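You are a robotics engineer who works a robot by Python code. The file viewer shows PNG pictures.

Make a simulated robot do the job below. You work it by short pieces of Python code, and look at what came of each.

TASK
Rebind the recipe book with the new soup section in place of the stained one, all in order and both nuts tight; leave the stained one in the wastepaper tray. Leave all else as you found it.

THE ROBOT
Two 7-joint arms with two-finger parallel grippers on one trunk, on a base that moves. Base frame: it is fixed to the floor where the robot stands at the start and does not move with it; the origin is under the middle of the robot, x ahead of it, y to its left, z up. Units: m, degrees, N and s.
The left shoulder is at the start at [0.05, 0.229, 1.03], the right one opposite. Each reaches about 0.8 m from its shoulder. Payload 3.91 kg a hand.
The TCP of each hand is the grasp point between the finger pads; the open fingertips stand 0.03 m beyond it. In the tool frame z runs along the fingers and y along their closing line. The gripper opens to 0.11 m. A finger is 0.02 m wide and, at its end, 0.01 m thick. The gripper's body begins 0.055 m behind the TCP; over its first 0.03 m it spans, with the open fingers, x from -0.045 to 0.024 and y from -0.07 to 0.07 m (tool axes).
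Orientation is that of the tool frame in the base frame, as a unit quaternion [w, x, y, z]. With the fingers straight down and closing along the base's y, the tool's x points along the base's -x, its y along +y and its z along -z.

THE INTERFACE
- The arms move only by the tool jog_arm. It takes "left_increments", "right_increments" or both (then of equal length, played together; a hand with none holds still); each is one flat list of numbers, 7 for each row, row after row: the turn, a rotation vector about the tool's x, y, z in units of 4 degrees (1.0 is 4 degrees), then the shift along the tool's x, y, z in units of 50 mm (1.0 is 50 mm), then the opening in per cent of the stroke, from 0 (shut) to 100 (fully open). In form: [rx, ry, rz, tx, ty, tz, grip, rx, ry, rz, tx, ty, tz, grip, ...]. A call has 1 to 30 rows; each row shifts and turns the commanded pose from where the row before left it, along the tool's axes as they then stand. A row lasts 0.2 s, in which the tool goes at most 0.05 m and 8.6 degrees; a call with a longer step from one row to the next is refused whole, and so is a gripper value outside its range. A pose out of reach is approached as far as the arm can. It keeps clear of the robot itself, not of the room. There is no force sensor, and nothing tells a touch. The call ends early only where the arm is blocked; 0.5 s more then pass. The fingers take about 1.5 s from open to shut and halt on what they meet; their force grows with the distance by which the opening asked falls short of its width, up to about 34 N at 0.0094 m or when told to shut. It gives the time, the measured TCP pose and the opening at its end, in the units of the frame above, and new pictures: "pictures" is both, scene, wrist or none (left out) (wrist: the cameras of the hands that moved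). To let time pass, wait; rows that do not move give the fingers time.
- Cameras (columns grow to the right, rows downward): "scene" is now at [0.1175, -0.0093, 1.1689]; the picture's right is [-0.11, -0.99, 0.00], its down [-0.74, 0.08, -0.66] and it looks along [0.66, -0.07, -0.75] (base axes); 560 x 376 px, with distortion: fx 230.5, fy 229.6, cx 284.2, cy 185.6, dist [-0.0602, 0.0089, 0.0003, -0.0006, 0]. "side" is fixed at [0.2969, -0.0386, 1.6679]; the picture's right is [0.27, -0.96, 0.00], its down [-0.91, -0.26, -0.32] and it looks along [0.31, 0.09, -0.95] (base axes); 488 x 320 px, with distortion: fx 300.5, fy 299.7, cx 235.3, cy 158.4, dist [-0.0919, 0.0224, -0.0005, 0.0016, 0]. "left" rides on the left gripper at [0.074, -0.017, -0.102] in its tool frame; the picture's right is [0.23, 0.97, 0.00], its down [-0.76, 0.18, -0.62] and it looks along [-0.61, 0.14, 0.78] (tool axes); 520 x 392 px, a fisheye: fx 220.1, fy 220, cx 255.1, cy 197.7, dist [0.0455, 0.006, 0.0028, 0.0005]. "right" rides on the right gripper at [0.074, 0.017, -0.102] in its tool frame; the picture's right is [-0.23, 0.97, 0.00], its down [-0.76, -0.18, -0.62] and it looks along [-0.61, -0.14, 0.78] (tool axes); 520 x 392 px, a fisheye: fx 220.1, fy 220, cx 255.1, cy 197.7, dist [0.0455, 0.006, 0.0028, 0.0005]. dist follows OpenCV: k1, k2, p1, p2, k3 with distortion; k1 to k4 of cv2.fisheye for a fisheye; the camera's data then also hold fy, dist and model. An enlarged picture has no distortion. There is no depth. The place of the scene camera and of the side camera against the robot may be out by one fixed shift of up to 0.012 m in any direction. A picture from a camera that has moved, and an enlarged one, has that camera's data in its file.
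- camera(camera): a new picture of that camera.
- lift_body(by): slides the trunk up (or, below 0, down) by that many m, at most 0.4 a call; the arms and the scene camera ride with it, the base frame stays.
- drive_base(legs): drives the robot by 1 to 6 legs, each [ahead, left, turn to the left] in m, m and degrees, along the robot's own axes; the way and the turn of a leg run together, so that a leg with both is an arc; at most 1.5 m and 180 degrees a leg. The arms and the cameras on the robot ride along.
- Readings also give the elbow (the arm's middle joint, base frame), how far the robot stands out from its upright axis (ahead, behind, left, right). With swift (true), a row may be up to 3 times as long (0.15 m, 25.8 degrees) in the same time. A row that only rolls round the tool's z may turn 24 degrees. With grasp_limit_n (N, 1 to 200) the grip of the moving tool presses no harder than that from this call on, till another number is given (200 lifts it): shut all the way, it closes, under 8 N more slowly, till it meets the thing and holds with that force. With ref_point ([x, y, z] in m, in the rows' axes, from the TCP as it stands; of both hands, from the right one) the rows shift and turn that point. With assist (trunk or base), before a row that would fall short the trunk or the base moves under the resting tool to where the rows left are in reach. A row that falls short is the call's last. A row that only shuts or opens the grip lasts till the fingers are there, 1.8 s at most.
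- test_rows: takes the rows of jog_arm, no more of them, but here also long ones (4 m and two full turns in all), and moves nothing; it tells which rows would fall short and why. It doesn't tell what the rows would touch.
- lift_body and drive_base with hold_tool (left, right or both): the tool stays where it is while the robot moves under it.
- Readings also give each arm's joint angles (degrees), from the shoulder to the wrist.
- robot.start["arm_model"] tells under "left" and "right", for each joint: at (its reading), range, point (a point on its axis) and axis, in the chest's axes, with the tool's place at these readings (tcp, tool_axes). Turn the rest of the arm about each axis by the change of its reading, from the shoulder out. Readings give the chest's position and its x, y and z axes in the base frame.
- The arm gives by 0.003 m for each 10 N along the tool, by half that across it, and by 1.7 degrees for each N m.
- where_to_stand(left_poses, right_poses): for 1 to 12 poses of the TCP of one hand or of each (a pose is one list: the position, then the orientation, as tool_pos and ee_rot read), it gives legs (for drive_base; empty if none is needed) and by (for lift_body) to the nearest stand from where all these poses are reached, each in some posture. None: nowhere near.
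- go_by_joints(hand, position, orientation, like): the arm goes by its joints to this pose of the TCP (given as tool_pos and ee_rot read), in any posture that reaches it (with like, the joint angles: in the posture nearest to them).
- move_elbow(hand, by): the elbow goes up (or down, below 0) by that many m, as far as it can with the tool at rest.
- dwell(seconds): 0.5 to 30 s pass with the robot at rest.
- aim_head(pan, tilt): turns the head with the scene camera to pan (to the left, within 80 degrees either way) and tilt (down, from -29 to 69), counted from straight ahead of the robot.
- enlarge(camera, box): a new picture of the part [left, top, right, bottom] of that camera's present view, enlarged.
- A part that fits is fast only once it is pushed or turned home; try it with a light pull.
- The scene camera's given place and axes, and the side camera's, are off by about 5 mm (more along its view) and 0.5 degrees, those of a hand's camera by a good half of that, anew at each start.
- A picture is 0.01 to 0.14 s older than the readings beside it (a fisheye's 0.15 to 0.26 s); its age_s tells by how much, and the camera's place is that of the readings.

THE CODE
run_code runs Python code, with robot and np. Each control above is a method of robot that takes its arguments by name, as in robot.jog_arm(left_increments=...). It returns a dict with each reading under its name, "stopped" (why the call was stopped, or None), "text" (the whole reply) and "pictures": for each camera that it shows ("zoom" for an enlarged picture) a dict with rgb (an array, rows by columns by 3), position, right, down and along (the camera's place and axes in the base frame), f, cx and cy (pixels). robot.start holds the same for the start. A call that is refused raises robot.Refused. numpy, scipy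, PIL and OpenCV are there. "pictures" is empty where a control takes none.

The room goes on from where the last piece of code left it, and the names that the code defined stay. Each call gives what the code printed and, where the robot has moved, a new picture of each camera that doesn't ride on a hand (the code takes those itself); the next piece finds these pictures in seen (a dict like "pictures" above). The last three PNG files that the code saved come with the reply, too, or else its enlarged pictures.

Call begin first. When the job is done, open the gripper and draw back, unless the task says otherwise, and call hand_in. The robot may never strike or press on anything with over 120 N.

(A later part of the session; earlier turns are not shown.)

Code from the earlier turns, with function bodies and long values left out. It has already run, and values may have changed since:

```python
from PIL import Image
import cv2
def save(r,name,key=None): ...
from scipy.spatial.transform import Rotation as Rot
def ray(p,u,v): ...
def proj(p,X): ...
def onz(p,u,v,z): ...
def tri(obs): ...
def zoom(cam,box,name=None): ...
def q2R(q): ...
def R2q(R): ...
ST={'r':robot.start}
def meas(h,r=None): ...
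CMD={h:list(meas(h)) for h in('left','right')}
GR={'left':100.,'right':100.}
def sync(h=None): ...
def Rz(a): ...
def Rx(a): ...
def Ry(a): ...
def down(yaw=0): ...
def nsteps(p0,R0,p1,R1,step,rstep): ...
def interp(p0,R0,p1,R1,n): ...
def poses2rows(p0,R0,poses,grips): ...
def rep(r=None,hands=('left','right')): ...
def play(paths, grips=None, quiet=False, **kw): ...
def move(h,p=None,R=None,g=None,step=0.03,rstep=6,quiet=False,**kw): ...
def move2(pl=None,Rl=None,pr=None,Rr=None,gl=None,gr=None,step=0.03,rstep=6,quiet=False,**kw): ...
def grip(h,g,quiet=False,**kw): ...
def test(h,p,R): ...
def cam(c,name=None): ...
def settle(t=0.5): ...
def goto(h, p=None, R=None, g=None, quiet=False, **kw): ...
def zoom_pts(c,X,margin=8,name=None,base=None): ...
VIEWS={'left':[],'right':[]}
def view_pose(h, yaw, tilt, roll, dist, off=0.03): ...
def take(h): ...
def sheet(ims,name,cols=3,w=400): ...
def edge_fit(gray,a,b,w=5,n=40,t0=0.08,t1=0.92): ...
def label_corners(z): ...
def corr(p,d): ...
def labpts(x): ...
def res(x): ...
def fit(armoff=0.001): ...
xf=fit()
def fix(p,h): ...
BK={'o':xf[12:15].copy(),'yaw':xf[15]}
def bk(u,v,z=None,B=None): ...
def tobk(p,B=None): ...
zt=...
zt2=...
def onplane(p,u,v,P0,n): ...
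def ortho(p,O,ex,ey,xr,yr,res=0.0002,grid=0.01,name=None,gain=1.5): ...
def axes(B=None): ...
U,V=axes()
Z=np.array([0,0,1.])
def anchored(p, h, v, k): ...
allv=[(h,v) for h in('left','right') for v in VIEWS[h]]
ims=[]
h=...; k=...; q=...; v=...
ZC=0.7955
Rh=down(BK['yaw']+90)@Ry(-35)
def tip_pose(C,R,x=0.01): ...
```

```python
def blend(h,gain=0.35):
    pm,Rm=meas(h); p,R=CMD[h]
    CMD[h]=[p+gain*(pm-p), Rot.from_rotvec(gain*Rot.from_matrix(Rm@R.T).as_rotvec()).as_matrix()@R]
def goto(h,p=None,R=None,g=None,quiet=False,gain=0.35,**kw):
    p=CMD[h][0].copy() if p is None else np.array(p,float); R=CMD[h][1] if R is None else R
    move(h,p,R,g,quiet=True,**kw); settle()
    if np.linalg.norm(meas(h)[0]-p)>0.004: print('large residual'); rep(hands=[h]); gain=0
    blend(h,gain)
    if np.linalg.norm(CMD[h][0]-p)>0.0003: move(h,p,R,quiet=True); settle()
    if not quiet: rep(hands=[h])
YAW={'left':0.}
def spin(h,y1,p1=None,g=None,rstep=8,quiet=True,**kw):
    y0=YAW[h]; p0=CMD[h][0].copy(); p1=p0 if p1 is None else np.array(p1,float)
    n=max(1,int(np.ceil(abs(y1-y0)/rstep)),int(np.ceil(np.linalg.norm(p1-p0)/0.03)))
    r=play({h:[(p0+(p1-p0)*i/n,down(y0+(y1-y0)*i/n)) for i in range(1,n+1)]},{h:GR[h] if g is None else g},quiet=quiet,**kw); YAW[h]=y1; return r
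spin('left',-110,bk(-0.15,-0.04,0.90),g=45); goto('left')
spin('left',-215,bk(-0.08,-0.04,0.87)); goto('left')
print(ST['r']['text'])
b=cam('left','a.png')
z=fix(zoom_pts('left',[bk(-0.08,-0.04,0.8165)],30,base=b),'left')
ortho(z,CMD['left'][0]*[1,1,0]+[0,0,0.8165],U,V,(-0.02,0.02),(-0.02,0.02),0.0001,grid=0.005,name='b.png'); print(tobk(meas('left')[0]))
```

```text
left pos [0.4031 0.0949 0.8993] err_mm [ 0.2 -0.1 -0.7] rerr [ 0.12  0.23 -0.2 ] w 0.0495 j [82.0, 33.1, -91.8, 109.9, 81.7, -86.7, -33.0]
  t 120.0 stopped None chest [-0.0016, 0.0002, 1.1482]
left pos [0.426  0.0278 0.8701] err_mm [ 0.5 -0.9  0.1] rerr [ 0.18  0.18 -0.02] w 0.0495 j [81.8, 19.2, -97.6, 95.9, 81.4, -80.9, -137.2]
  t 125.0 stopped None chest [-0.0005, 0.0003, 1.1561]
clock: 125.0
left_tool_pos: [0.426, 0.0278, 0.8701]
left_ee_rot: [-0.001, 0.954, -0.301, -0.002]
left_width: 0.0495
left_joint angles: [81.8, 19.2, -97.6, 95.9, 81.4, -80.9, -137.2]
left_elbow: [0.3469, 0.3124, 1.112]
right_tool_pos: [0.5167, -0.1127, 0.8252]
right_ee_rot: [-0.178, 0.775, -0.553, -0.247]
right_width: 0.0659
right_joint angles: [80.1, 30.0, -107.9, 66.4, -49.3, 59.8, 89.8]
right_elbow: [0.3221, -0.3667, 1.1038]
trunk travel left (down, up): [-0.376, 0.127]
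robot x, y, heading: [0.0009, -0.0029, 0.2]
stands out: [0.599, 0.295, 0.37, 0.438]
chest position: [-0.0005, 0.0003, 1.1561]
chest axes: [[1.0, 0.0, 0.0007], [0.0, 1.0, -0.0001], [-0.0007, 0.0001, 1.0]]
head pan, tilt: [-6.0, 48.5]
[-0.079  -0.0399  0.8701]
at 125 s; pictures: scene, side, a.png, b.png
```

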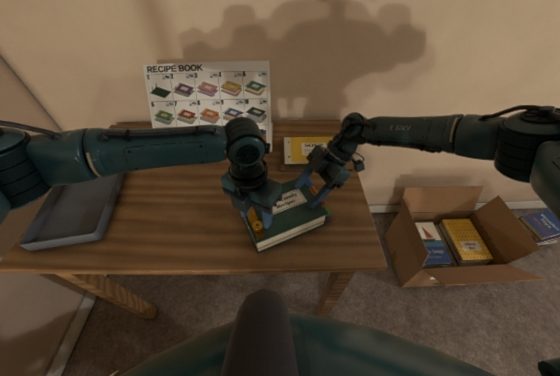

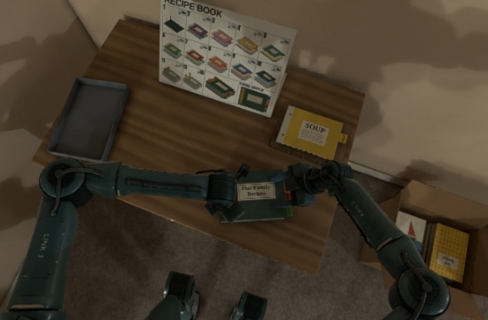

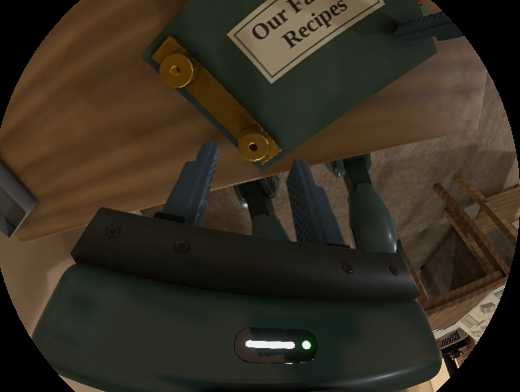

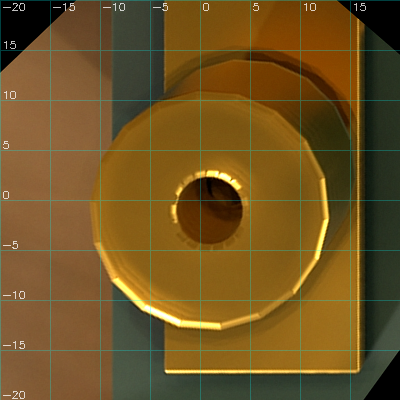

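```python
NF=bk(-0.08,-0.0408,0.8320)
move('left',NF,step=0.01); settle()
grip('left',0); settle(); rep()
z0=zoom('left',[200,120,320,220],'a.png')
spin('left',-125); settle(); rep()
z1=zoom('left',[200,120,320,220],'b.png')
```

```text
left pos [0.4251 0.0277 0.832 ] err_mm [ 0.3 -0.8  0. ] rerr [ 0.25  0.4  -0.02] w 0.0495 j [78.0, 18.3, -99.7, 93.4, 77.9, -77.7, -137.8]
  t 126.1 stopped None chest [-0.0004, 0.0003, 1.1561]
left pos [0.4242 0.0279 0.8311] err_mm [-0.6 -0.6 -0.9] rerr [ 0.4   0.12 -0.02] w 0.0226 j [78.0, 18.4, -99.7, 93.3, 77.7, -77.8, -137.7]
  t 127.6 stopped None chest [-0.0004, 0.0005, 1.1561]
left pos [0.4241 0.0279 0.8311] err_mm [-0.7 -0.6 -0.9] rerr [ 0.4   0.12 -0.02] w 0.0226 j [78.0, 18.4, -99.7, 93.3, 77.7, -77.8, -137.7]
right pos [ 0.5168 -0.1127  0.8252] err_mm [0.4 0.8 5.4] rerr [0.29 0.1  0.18] w 0.0659 j [80.1, 30.1, -107.9, 66.4, -49.3, 59.8, 89.7]
  t 128.1 stopped None chest [-0.0004, 0.0005, 1.1561]
left pos [0.4239 0.0276 0.8313] err_mm [-0.9 -0.9 -0.7] rerr [-0.    0.26 -0.23] w 0.0226 j [72.7, 19.1, -93.2, 93.4, 73.2, -82.4, -49.2]
right pos [ 0.5169 -0.1128  0.8252] err_mm [0.5 0.7 5.4] rerr [0.36 0.19 0.2 ] w 0.0659 j [80.0, 29.9, -107.9, 66.1, -49.3, 59.9, 89.6]
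  t 131.5 stopped None chest [-0.0001, -0.0, 1.1571]
at 131 s; pictures: scene, side, a.png, b.png
```

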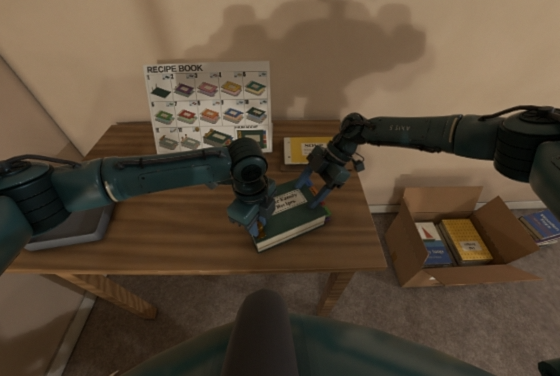

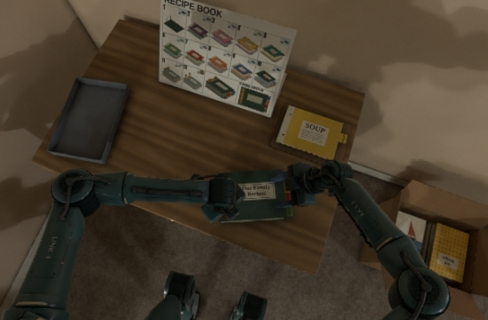

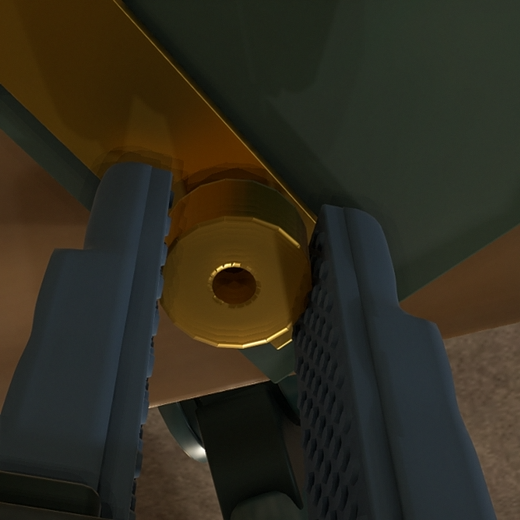

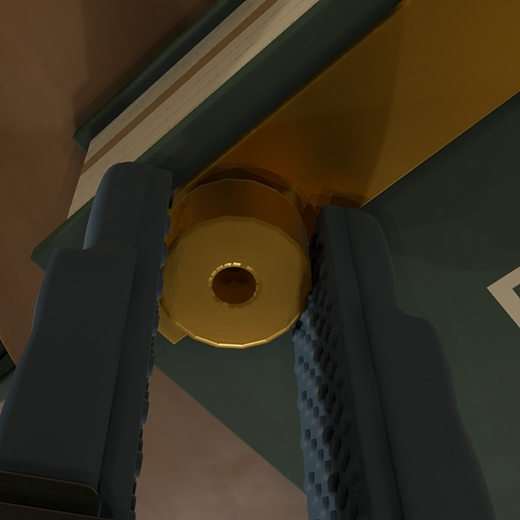

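```python
spin('left',-20,CMD['left'][0]+[0,0,0.0005]); settle(); rep(hands=['left']); z2=zoom('left',[200,120,320,220],'a.png')
spin('left',85,CMD['left'][0]+[0,0,0.0005]); settle(); rep(hands=['left']); z3=zoom('left',[200,120,320,220],'b.png')
move('left',CMD['left'][0]+[0,0,0.002],step=0.002,quiet=True); settle(); rep(); z4=zoom('left',[200,120,320,220],'c.png')
```

```text
left pos [0.4237 0.0275 0.8316] err_mm [-1.1 -1.  -0.9] rerr [-0.11  0.02 -0.15] w 0.0226 j [64.5, 18.9, -82.9, 93.6, 66.0, -89.9, 53.0]
  t 135.1 stopped None chest [-0.0003, 0.0001, 1.1567]
left pos [0.4256 0.0284 0.8321] err_mm [ 0.8 -0.1 -0.9] rerr [ 0.08 -0.08  0.06] w 0.0226 j [53.3, 16.1, -68.7, 93.7, 55.1, -100.0, 152.8]
  t 138.8 stopped None chest [-0.0002, 0.0003, 1.1556]
left pos [0.4256 0.0284 0.8322] err_mm [ 0.8 -0.1 -2.8] rerr [ 0.08 -0.08  0.06] w 0.0226 j [53.3, 16.1, -68.7, 93.8, 55.0, -100.1, 152.9]
right pos [ 0.5169 -0.113   0.8253] err_mm [0.5 0.5 5.5] rerr [0.27 0.26 0.23] w 0.0654 j [80.2, 30.0, -107.9, 66.2, -49.3, 60.1, 89.8]
  t 139.8 stopped None chest [0.0002, 0.0003, 1.1555]
at 140 s; pictures: scene, side, a.png, b.png, c.png
```

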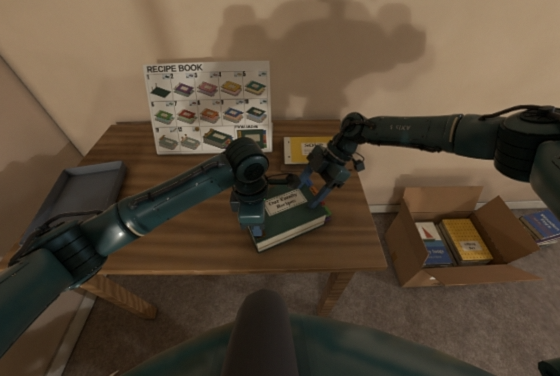

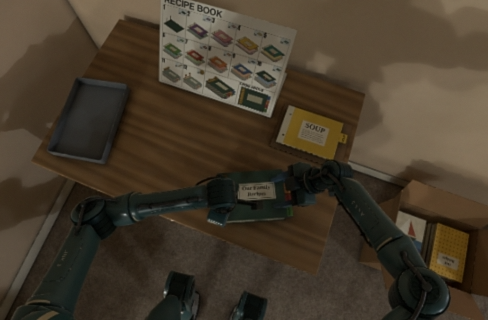

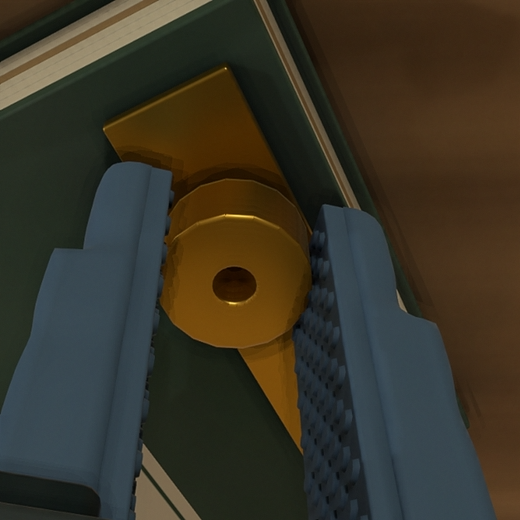

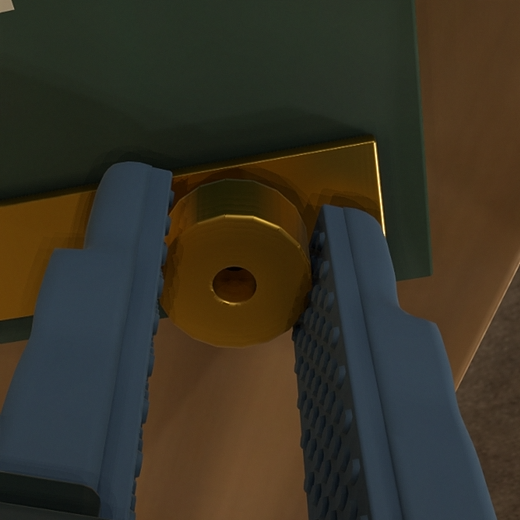

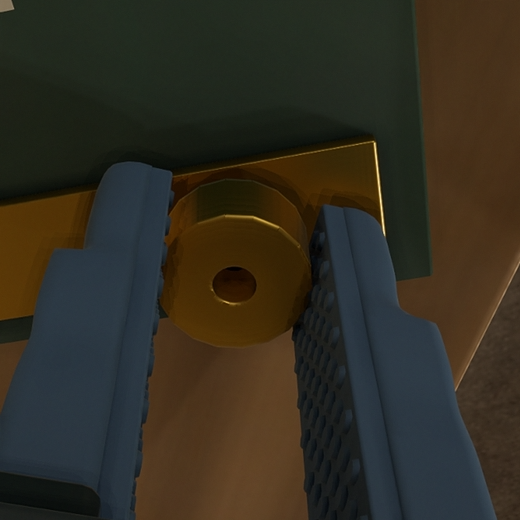

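```python
def pulltest(h,d=0.002):
    z0=meas(h)[0][2]; move(h,CMD[h][0]+[0,0,d],step=0.002,quiet=True); settle(); dz=meas(h)[0][2]-z0
    return dz
def unscrew_stroke(C,y0=-215,y1=85,rise=0.0012):
    grip('left',42,quiet=True); move('left',C,quiet=True)
    spin('left',y0); settle(); blend('left',0.3); move('left',C,quiet=True)
    grip('left',0,quiet=True); settle(); za=meas('left')[0][2]
    spin('left',y1,C+[0,0,rise]); settle(); zb=meas('left')[0][2]
    dz=pulltest('left',0.0025)
    print('stroke z',round(za,4),round(zb,4),'pull',round(dz*1000,1),'w',ST['r']['left_width'],'elbow',ST['r']['left_elbow'],'j',ST['r']['left_joint angles'])
    return dz
move('left',CMD['left'][0]-[0,0,0.002],step=0.002,quiet=True)
C=NF+[0,0,0.001]; TURN={'F':300}
for i in range(2):
    dz=unscrew_stroke(C); TURN['F']+=300
    zoom('left',[200,120,320,220],'ab'[i]+'.png')
    if dz>0.0012: break
    move('left',CMD['left'][0]-[0,0,0.0025],step=0.003,quiet=True); C=C+[0,0,0.001]
print(TURN); rep()
```

```text
stroke z 0.8325 0.8322 pull 0.0 w 0.0227 elbow [0.299, 0.2991, 0.9846] j [54.3, 16.4, -69.9, 93.8, 56.0, -99.4, 153.4]
stroke z 0.8322 0.8334 pull 0.1 w 0.0228 elbow [0.3001, 0.2979, 0.9876] j [54.6, 16.7, -70.4, 93.9, 56.5, -98.7, 153.6]
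{'F': 900}
left pos [0.4255 0.0285 0.8334] err_mm [ 0.7  0.  -1.8] rerr [-0.17 -0.15 -0.11] w 0.0228 j [54.6, 16.6, -70.4, 93.8, 56.5, -98.7, 153.5]
right pos [ 0.5167 -0.1126  0.8248] err_mm [0.3 0.9 5. ] rerr [0.43 0.36 0.01] w 0.0654 j [80.0, 29.8, -107.9, 66.1, -49.2, 59.9, 89.8]
  t 185.4 stopped None chest [-0.0005, -0.0007, 1.1568]
at 185 s; pictures: scene, side, a.png, b.png
```

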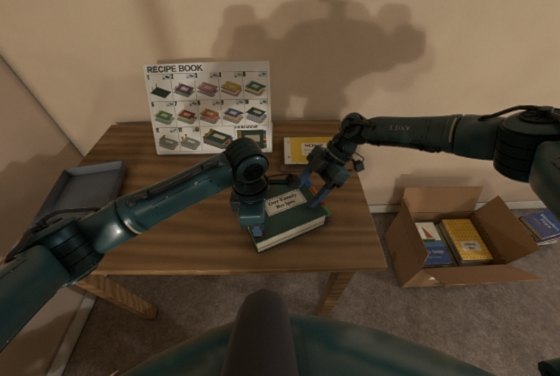

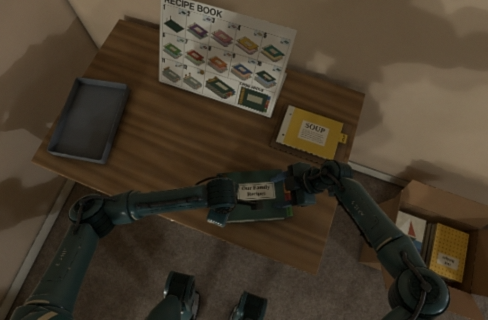

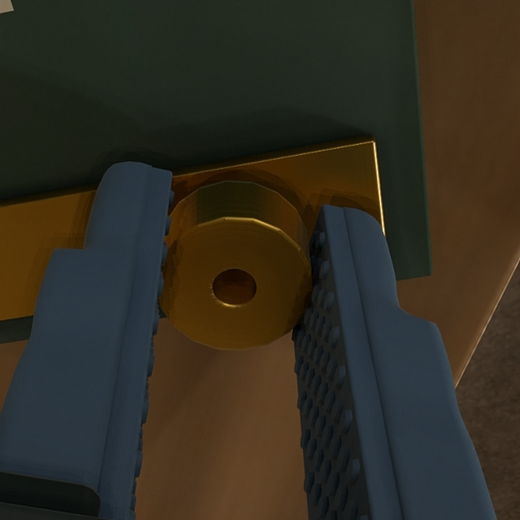

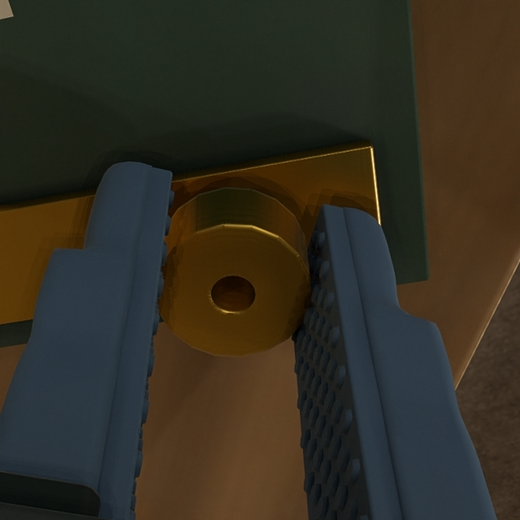

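```python
move('left',CMD['left'][0]-[0,0,0.0025],step=0.003,quiet=True); C=C+[0,0,0.0005]
ims=[]
for i in range(4):
    dz=unscrew_stroke(C,rise=0.001); TURN['F']+=300
    ims.append(zoom('left',[200,120,320,220])['rgb'])
    if dz>0.0012: break
    move('left',CMD['left'][0]-[0,0,0.0025],step=0.003,quiet=True); C=C+[0,0,0.0007]
sheet(ims,'a.png',2,520)
print(TURN,dz); rep()
```

```text
stroke z 0.8333 0.8356 pull 0.0 w 0.0229 elbow [0.3012, 0.3024, 0.9906] j [55.4, 17.0, -71.0, 94.3, 57.3, -98.7, 153.7]
stroke z 0.8338 0.833 pull 0.1 w 0.0229 elbow [0.3048, 0.3046, 0.9919] j [56.0, 17.2, -72.0, 94.0, 58.0, -97.7, 154.1]
stroke z 0.8347 0.8347 pull 2.1 w 0.0229 elbow [0.3078, 0.3029, 0.9942] j [56.5, 17.1, -72.2, 93.9, 58.4, -97.9, 154.1]
{'F': 1800} 0.0020999999999999908
left pos [0.4244 0.0286 0.8368] err_mm [-0.4  0.1 -3.6] rerr [-0.08  0.08 -0.43] w 0.0229 j [56.5, 17.1, -72.2, 93.9, 58.4, -97.9, 154.1]
right pos [ 0.5167 -0.1124  0.8248] err_mm [0.3 1.1 5. ] rerr [ 0.34  0.29 -0.1 ] w 0.0653 j [80.1, 29.9, -107.9, 66.1, -49.2, 59.9, 89.9]
  t 252.5 stopped None chest [0.0002, -0.0007, 1.1562]
at 253 s; pictures: scene, side, a.png
```

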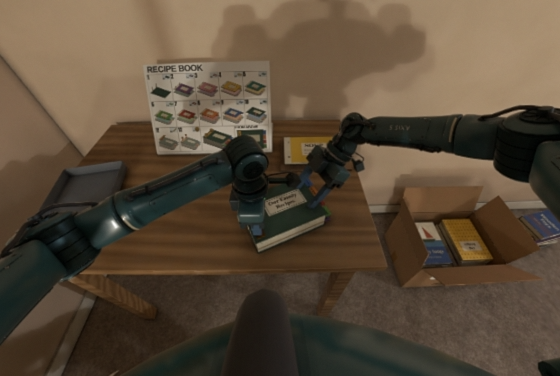

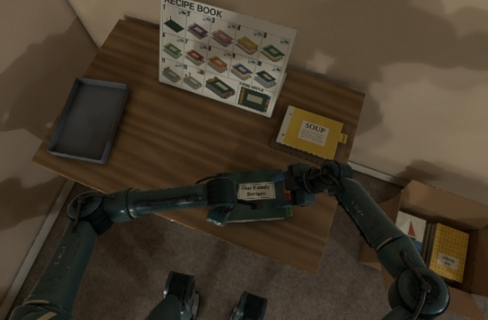

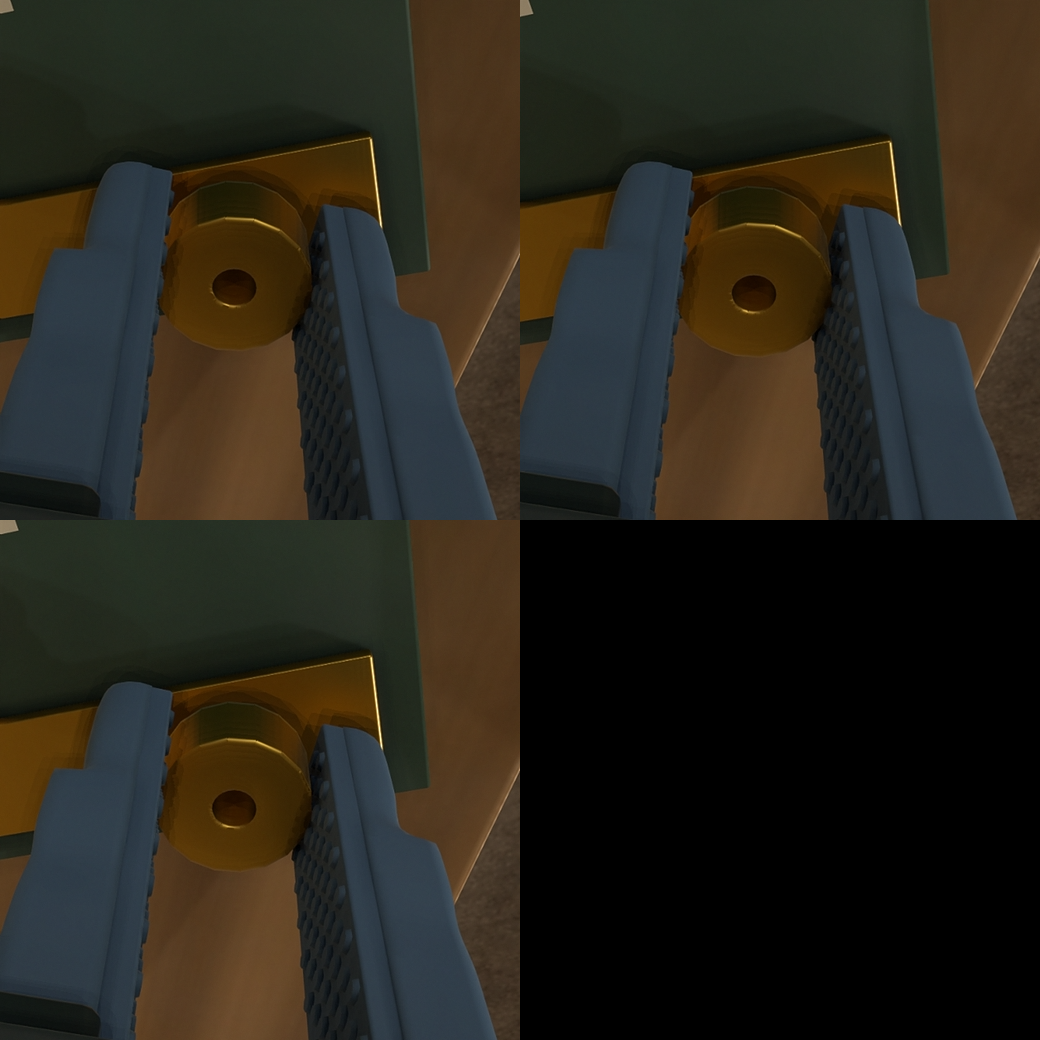

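```python
def nutpic(): return zoom('left',[200,120,320,220])['rgb']
def bg_shift(a,b,box=(330,100,440,200)):
    x0,y0,x1,y1=box; A=cv2.cvtColor(a,cv2.COLOR_RGB2GRAY).astype(np.float32); B=cv2.cvtColor(b,cv2.COLOR_RGB2GRAY).astype(np.float32)
    m=cv2.matchTemplate(B[max(0,y0-30):y1+30,x0-30:x1+30],A[y0:y1,x0:x1],cv2.TM_CCOEFF_NORMED); _,s,_,l=cv2.minMaxLoc(m); return (l[0]-30,l[1]-30,round(s,2))
i0=nutpic()
move('left',CMD['left'][0]+[0,0,0.002],step=0.002,quiet=True); settle(); rep(hands=['left']); i1=nutpic()
move('left',CMD['left'][0]-[0,0,0.005],step=0.003,quiet=True); settle(); rep(hands=['left']); i2=nutpic()
print(bg_shift(i0,i1),bg_shift(i0,i2))
sheet([i0,i1,i2],'a.png',3,400)
```

```text
left pos [0.4246 0.0293 0.8386] err_mm [-0.2  0.8 -3.8] rerr [-0.08  0.08 -0.43] w 0.0229 j [56.6, 17.1, -72.0, 94.0, 58.6, -98.1, 154.1]
  t 253.5 stopped None chest [0.0002, -0.0007, 1.1562]
left pos [0.4256 0.0281 0.8358] err_mm [ 0.8 -0.4 -1.6] rerr [ 0.08 -0.08 -0.51] w 0.0229 j [56.3, 17.1, -72.2, 93.9, 58.2, -97.8, 154.1]
  t 254.6 stopped None chest [0.0002, -0.0007, 1.1562]
(0, -5, 0.98) (0, 3, 0.93)
at 255 s; pictures: scene, side, a.png
```

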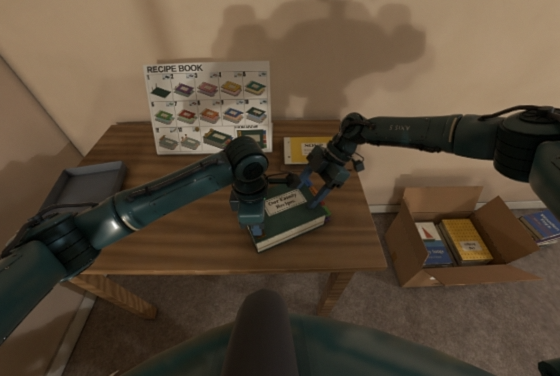

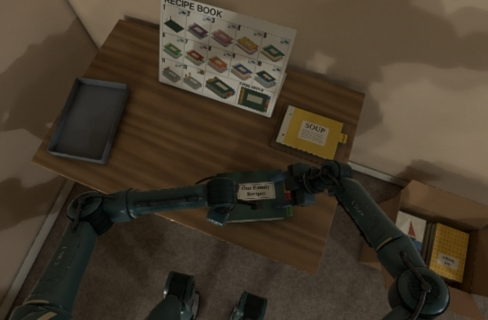

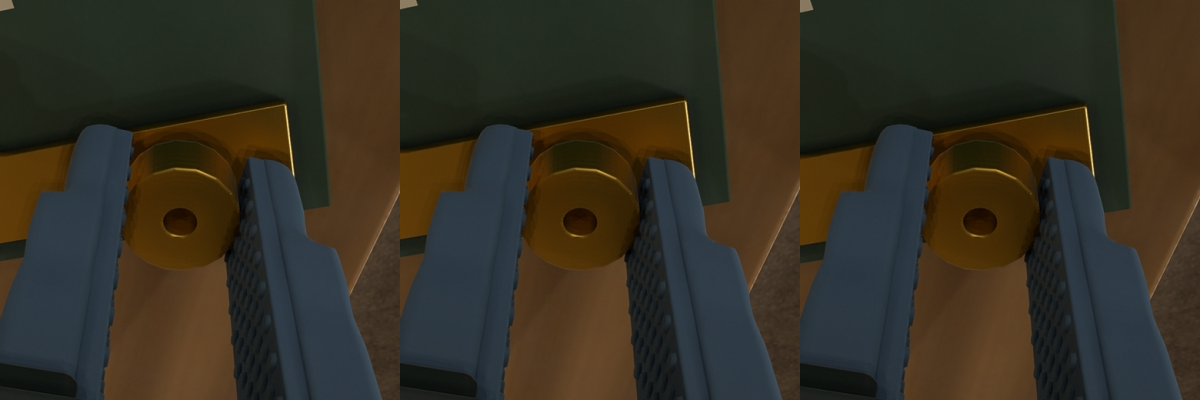

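```python
for d in (0.006,0.006,0.010):
    move('left',CMD['left'][0]+[0,0,d],step=0.003,quiet=True); settle(); rep(hands=['left'])
zoom('left',[200,100,320,220],'a.png')
zoom('scene',[225,190,295,255],'b.png')
```

```text
left pos [0.4254 0.0285 0.8399] err_mm [ 0.6  0.  -3.5] rerr [ 0.08  0.08 -0.51] w 0.0229 j [56.6, 17.1, -71.8, 94.3, 58.5, -98.4, 154.3]
  t 255.8 stopped None chest [0.0003, -0.0007, 1.1562]
left pos [0.4255 0.0281 0.8458] err_mm [ 0.7 -0.4 -3.6] rerr [ 0.08  0.08 -0.51] w 0.0229 j [57.1, 17.0, -71.4, 94.7, 59.0, -99.2, 154.5]
  t 257.1 stopped None chest [0.0003, -0.0007, 1.1562]
left pos [0.4243 0.0284 0.8549] err_mm [-0.5 -0.1 -4.5] rerr [ 0.    0.   -0.43] w 0.0229 j [57.7, 17.0, -70.6, 95.6, 59.8, -100.5, 155.0]
  t 258.9 stopped None chest [0.0003, -0.0007, 1.1562]
at 259 s; pictures: scene, side, a.png, b.png
```

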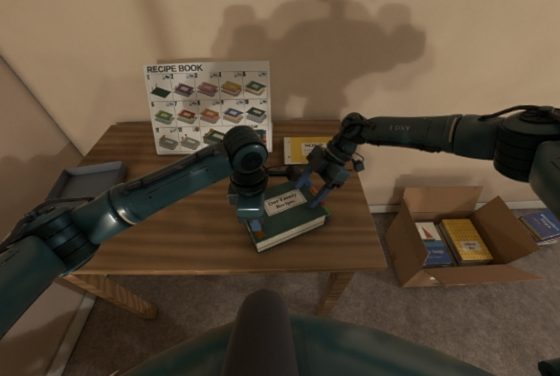

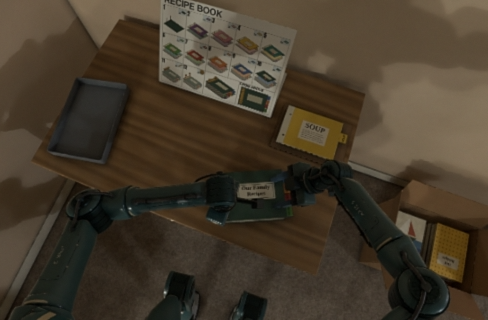

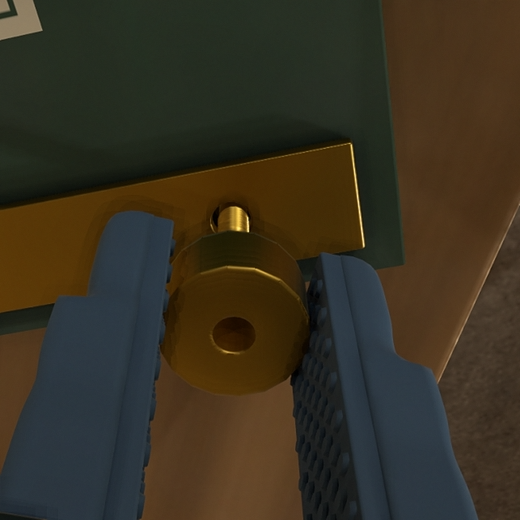

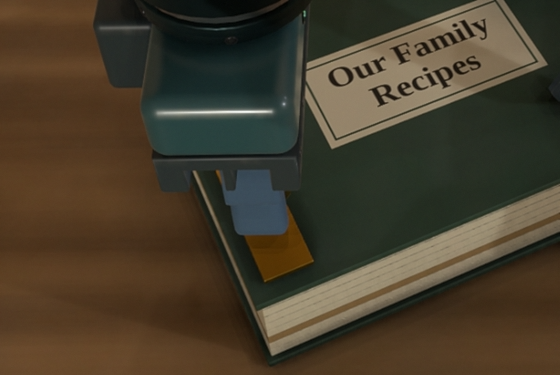

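```python
move('left',CMD['left'][0]+[0,0,0.03],quiet=True); settle(); sync('left')
ortho(robot.start['pictures']['side'],[0,0,0.74],[0,-1,0],[1,0,0],(-0.8,0.45),(0.2,1.0),0.00125,grid=0.1,name='a.png')
zoom('left',[200,80,320,200],'b.png'); rep()
```

```text
left pos [0.4246 0.0291 0.8855] err_mm [0. 0. 0.] rerr [0. 0. 0.] w 0.0229 j [61.0, 17.1, -69.5, 97.3, 63.2, -103.3, 156.6]
right pos [ 0.5168 -0.1124  0.8248] err_mm [0.4 1.1 5. ] rerr [ 0.34  0.29 -0.1 ] w 0.0654 j [80.3, 30.0, -107.9, 66.3, -49.2, 60.0, 90.1]
  t 259.9 stopped None chest [0.0001, 0.0003, 1.1546]
at 260 s; pictures: scene, side, a.png, b.png
```

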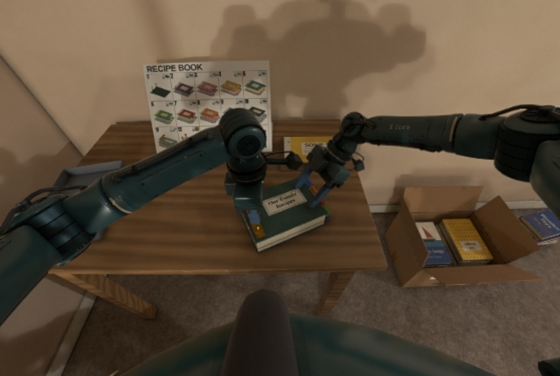

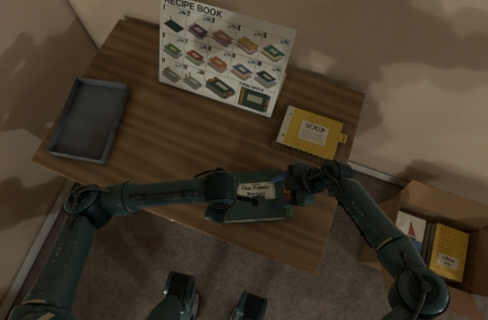

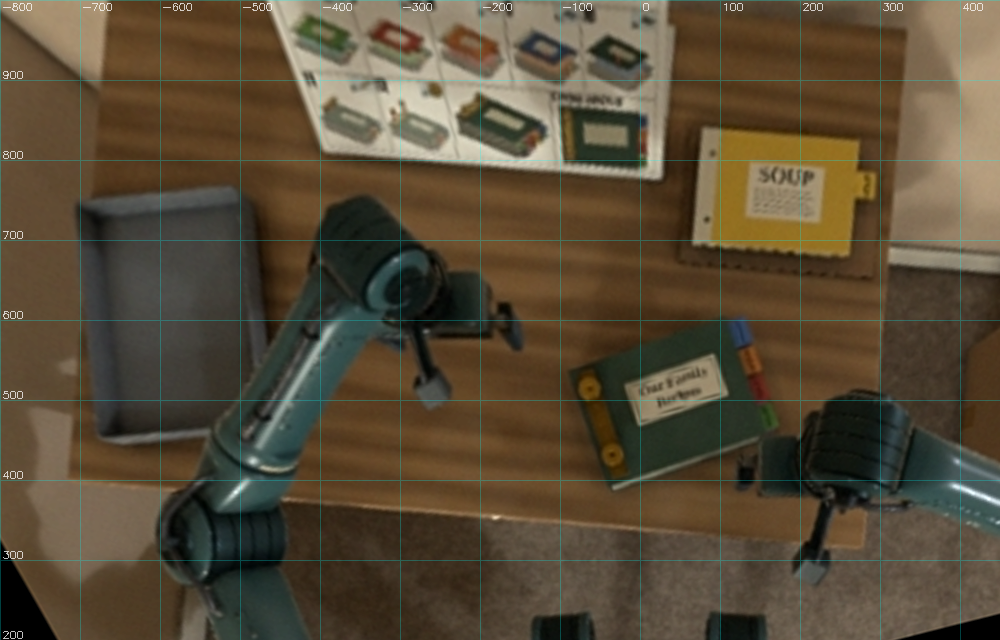

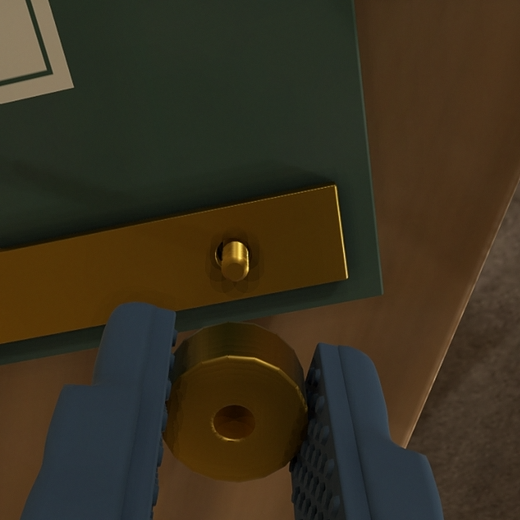

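```python
NP1=np.array([0.42,0.39,0.773]); NP2=np.array([0.49,0.40,0.773])
spin('left',20,NP1+[0,0,0.10]); goto('left',NP1+[0,0,0.012])
for i in range(7):
    move('left',CMD['left'][0]-[0,0,0.002],step=0.002,quiet=True); settle(); print(round(CMD['left'][0][2],4),meas('left')[0])
zoom('left',[200,100,320,220],'a.png')
```

```text
left pos [0.4199 0.3884 0.7846] err_mm [-0.1 -1.6 -0.4] rerr [-0.09 -0.13  0.28] w 0.0223 j [47.3, 66.8, -68.6, 95.2, 72.0, -73.2, 48.3]
  t 265.4 stopped None chest [0.0001, 0.0003, 1.155]
0.783 [0.4189 0.3892 0.7818]
0.781 [0.418  0.3895 0.7814]
0.779 [0.4175 0.3899 0.779 ]
0.777 [0.4188 0.3889 0.7768]
0.775 [0.4189 0.3891 0.7752]
0.773 [0.4195 0.3887 0.7741]
0.771 [0.4195 0.3887 0.7741]
at 273 s; pictures: scene, side, a.png
```

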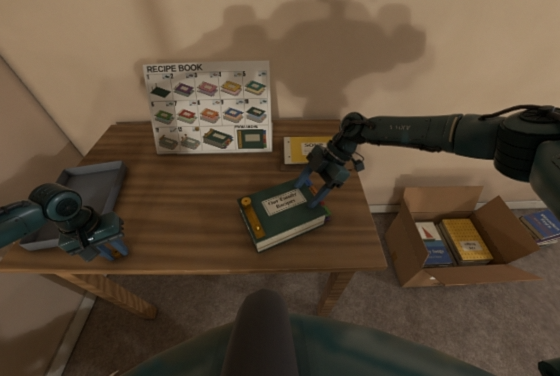

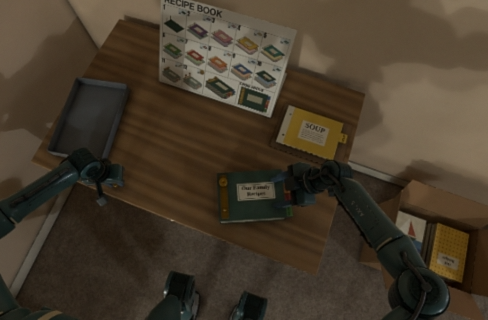

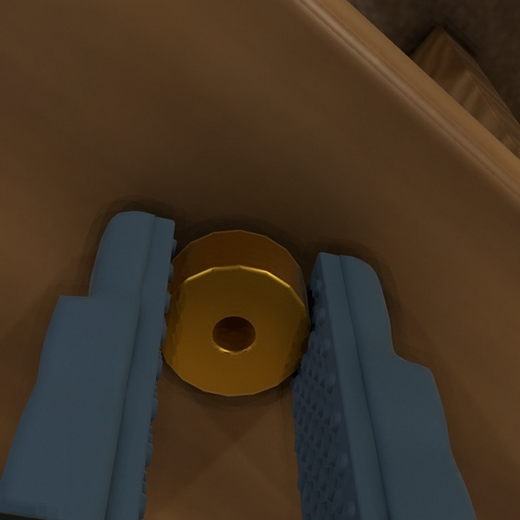

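```python
move('left',CMD['left'][0]+[0,0,0.0025],quiet=True); grip('left',42,quiet=True); settle()
goto('left',NP1+[0,0,0.12],quiet=True)
spin('left',-100,bk(-0.17,0.04,0.90)); goto('left',quiet=True)
spin('left',-215,bk(-0.08,0.04,0.87)); goto('left')
b=cam('left')
z=fix(zoom_pts('left',[bk(-0.08,0.04,0.8165)],30,base=b),'left')
ortho(z,meas('left')[0]*[1,1,0]+[0,0,0.8165],U,V,(-0.02,0.02),(-0.02,0.02),0.0001,grid=0.005,name='b.png'); print(tobk(meas('left')[0]))
zp=fix(zoom_pts('left',[bk(-0.08,-0.04,0.803)],20,'a.png',base=b),'left')
```

```text
left pos [0.5005 0.0538 0.8706] err_mm [-0.7 -0.8  0.6] rerr [ 0.11 -0.03 -0.02] w 0.0466 j [75.3, 18.3, -86.0, 79.9, 76.3, -87.0, -153.6]
  t 287.0 stopped None chest [-0.0003, -0.0007, 1.1546]
[-0.0795  0.039   0.8706]
at 287 s; pictures: scene, side, b.png, a.png
```

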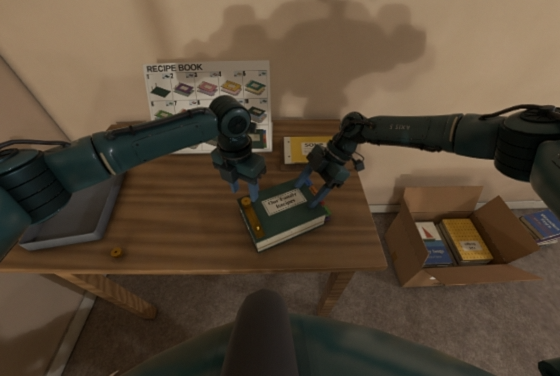

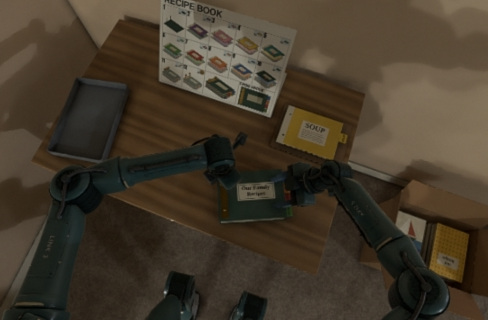

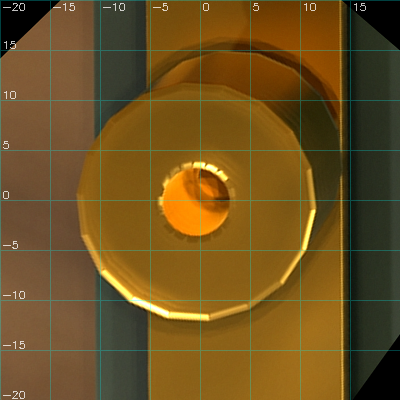

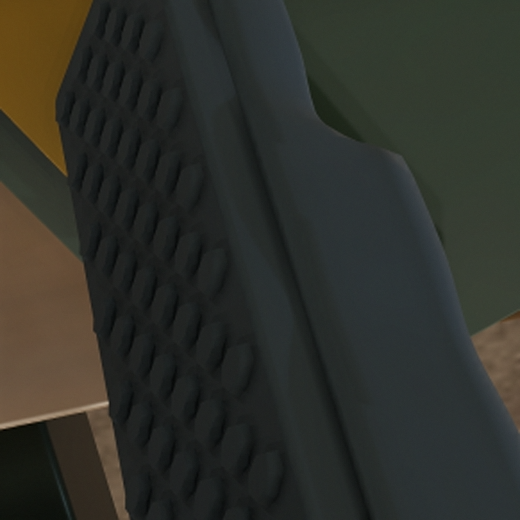

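```python
def pull_pic(d=0.003):
    i0=nutpic(); z0=meas('left')[0][2]
    move('left',CMD['left'][0]+[0,0,d],step=0.003,quiet=True); settle(); i1=nutpic()
    A=cv2.cvtColor(i0,cv2.COLOR_RGB2GRAY).astype(np.float32)[:150]; B=cv2.cvtColor(i1,cv2.COLOR_RGB2GRAY).astype(np.float32)[:150]
    (sx,sy),resp=cv2.phaseCorrelate(A,B,cv2.createHanningWindow(A.shape[::-1],cv2.CV_32F))
    return meas('left')[0][2]-z0,(round(sx,1),round(sy,1),round(resp,2)),i0,i1
def unscrew_stroke(C,y0=-215,y1=85,first=False):
    if not first:
        grip('left',42,quiet=True); spin('left',y0); settle(); blend('left',0.3)
    move('left',C,step=0.01,quiet=True); settle()
    grip('left',0,quiet=True); settle(); za=meas('left')[0]
    move('left',C+[0,0,0.0007],quiet=True)
    spin('left',y1); settle(); zb=meas('left')[0]
    print('stroke',np.round((za-C)*1000,1),np.round((zb-C)*1000,1),'w',ST['r']['left_width'],'elbow',ST['r']['left_elbow'],'j7',ST['r']['left_joint angles'][6])
C=bk(-0.0803,0.0398,0.8320); TURN['B']=0
for i in range(4):
    unscrew_stroke(C,first=(i==0)); TURN['B']+=300; C=C+[0,0,0.0006]
dz,sh,i0,i1=pull_pic(); print(TURN,dz,sh); sheet([i0,i1],'a.png',2,520)
move('left',CMD['left'][0]-[0,0,0.003],step=0.003)
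```

```text
stroke [ 0.3  0.7 -0.3] [-0.1  0.4  0.5] w 0.0227 elbow [0.2914, 0.2673, 0.9696] j7 133.3
stroke [ 0.7 -0.1  0.2] [-0.3  0.1  0.9] w 0.0229 elbow [0.2957, 0.266, 0.9657] j7 133.6
stroke [-0.2  0.9  0.6] [ 0.1 -0.3  0.4] w 0.0229 elbow [0.2975, 0.269, 0.9728] j7 133.7
stroke [ 0.5 -0.4 -0. ] [ 0.1 -0.3  1.8] w 0.0228 elbow [0.2983, 0.2686, 0.9746] j7 134.2
{'F': 1800, 'B': 1200} 0.0 (-0.8, -0.1, 0.34)
left pos [0.5009 0.0546 0.8356] err_mm [-0.  -0.2  1.1] rerr [ 0.    0.   -0.27] w 0.0228 j [51.4, 10.5, -54.7, 77.1, 46.1, -102.3, 134.2]
  t 363.6 stopped None chest [-0.0008, 0.0007, 1.1581]
at 364 s; pictures: scene, side, a.png
```

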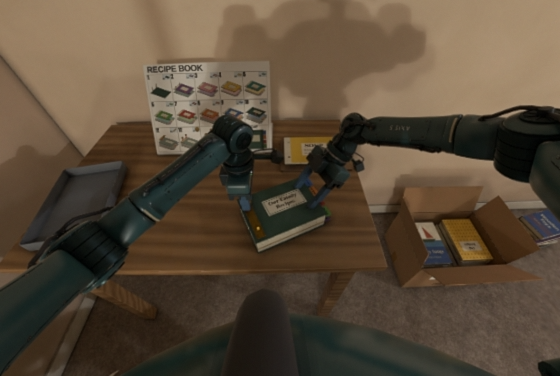

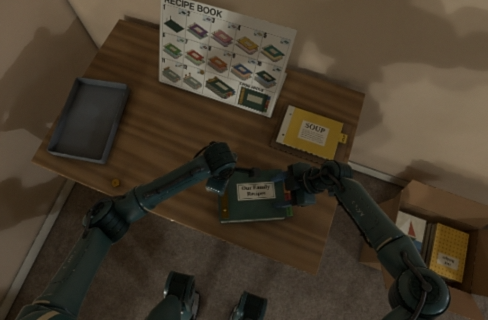

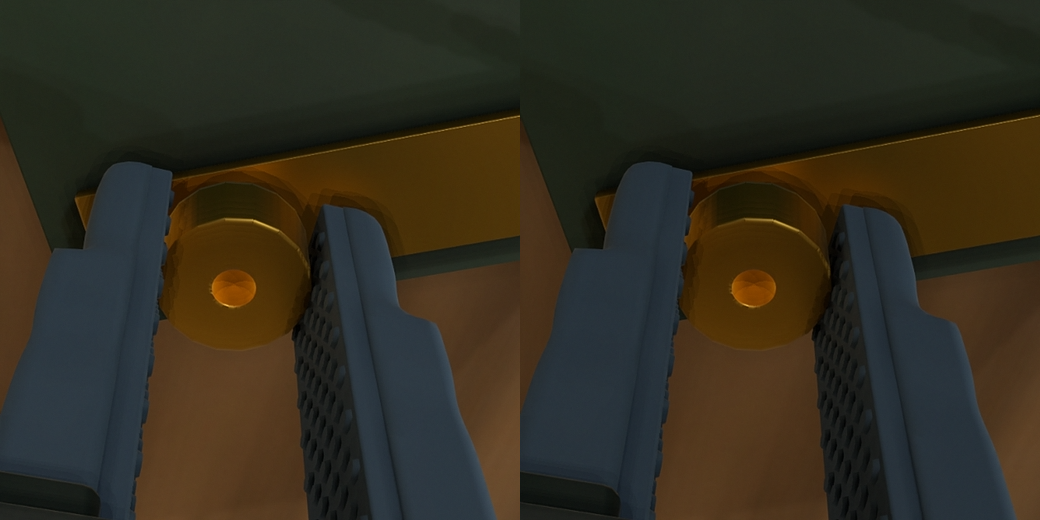

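```python
for i in range(3):
    unscrew_stroke(C); TURN['B']+=300; C=C+[0,0,0.0006]
    dz,sh,i0,i1=pull_pic(); print(TURN,dz,sh); sheet([i0,i1],'a.png',2,520)
    if dz>0.0015: break
    move('left',CMD['left'][0]-[0,0,0.003],step=0.003,quiet=True)
rep()
```

```text
stroke [-0.2  0.1 -0.8] [-1.1 -0.   0.8] w 0.0226 elbow [0.3004, 0.271, 0.9765] j7 134.9
{'F': 1800, 'B': 1500} 0.0026999999999999247 (-27.9, -0.3, 0.05)
left pos [0.5007 0.0549 0.8379] err_mm [-0.2  0.1 -0.2] rerr [ 0.24 -0.09 -0.35] w 0.0226 j [52.1, 10.8, -55.3, 77.5, 47.0, -102.5, 134.7]
right pos [ 0.5169 -0.1124  0.8249] err_mm [0.5 1.1 5.1] rerr [ 0.53  0.11 -0.01] w 0.0654 j [80.1, 30.0, -107.9, 66.3, -49.3, 59.7, 89.8]
  t 385.5 stopped None chest [-0.0008, 0.0005, 1.1573]
at 386 s; pictures: scene, side, a.png
```

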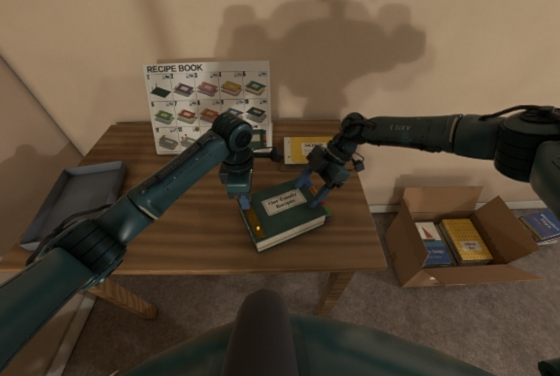

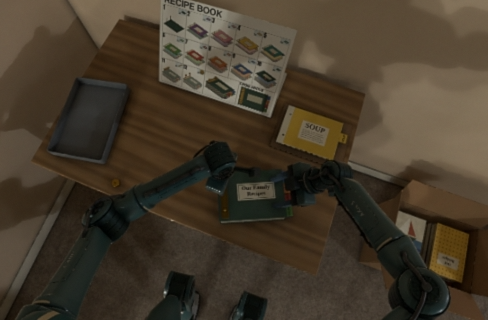

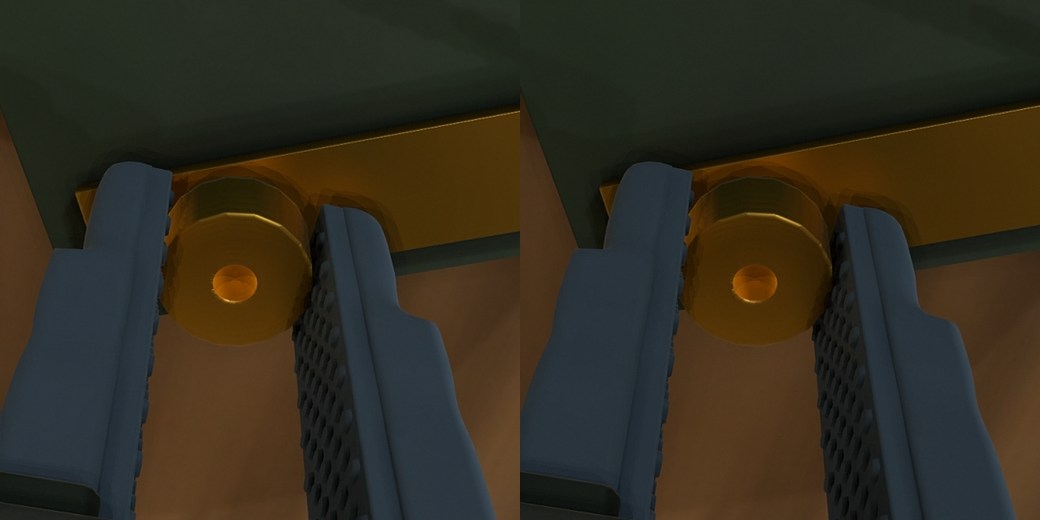

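```python
move('left',CMD['left'][0]+[0,0,0.02],step=0.004); goto('left',CMD['left'][0]+[0,0,0.03],quiet=True)
zoom('left',[200,80,320,200],'a.png')
spin('left',20,NP2+[0,0,0.11]); goto('left',NP2+[0,0,0.010])
for i in range(6):
    move('left',CMD['left'][0]-[0,0,0.002],step=0.002,quiet=True); settle(); print(round(CMD['left'][0][2],4),meas('left')[0])
    if meas('left')[0][2]-CMD['left'][0][2]>0.002: break
zoom('left',[200,100,320,220],'b.png')
```

```text
left pos [0.501  0.0533 0.8583] err_mm [ 0.1 -1.5  0.2] rerr [ 0.08 -0.08 -0.27] w 0.0226 j [53.4, 10.8, -54.2, 79.1, 47.9, -105.3, 135.5]
  t 386.9 stopped None chest [-0.0008, 0.0005, 1.1573]
left pos [0.4905 0.3998 0.7826] err_mm [ 0.3 -0.1 -0.3] rerr [ 0.    0.   -0.12] w 0.0226 j [47.4, 53.3, -57.8, 75.2, 67.6, -80.5, 36.7]
  t 393.6 stopped None chest [-0.0008, 0.0005, 1.1582]
0.7809 [0.4916 0.3997 0.7799]
0.7789 [0.4909 0.4005 0.7793]
0.7769 [0.4904 0.3991 0.7769]
0.7749 [0.4897 0.3984 0.7751]
0.7729 [0.491  0.4    0.7736]
0.7709 [0.4909 0.4    0.7736]
at 400 s; pictures: scene, side, a.png, b.png
```

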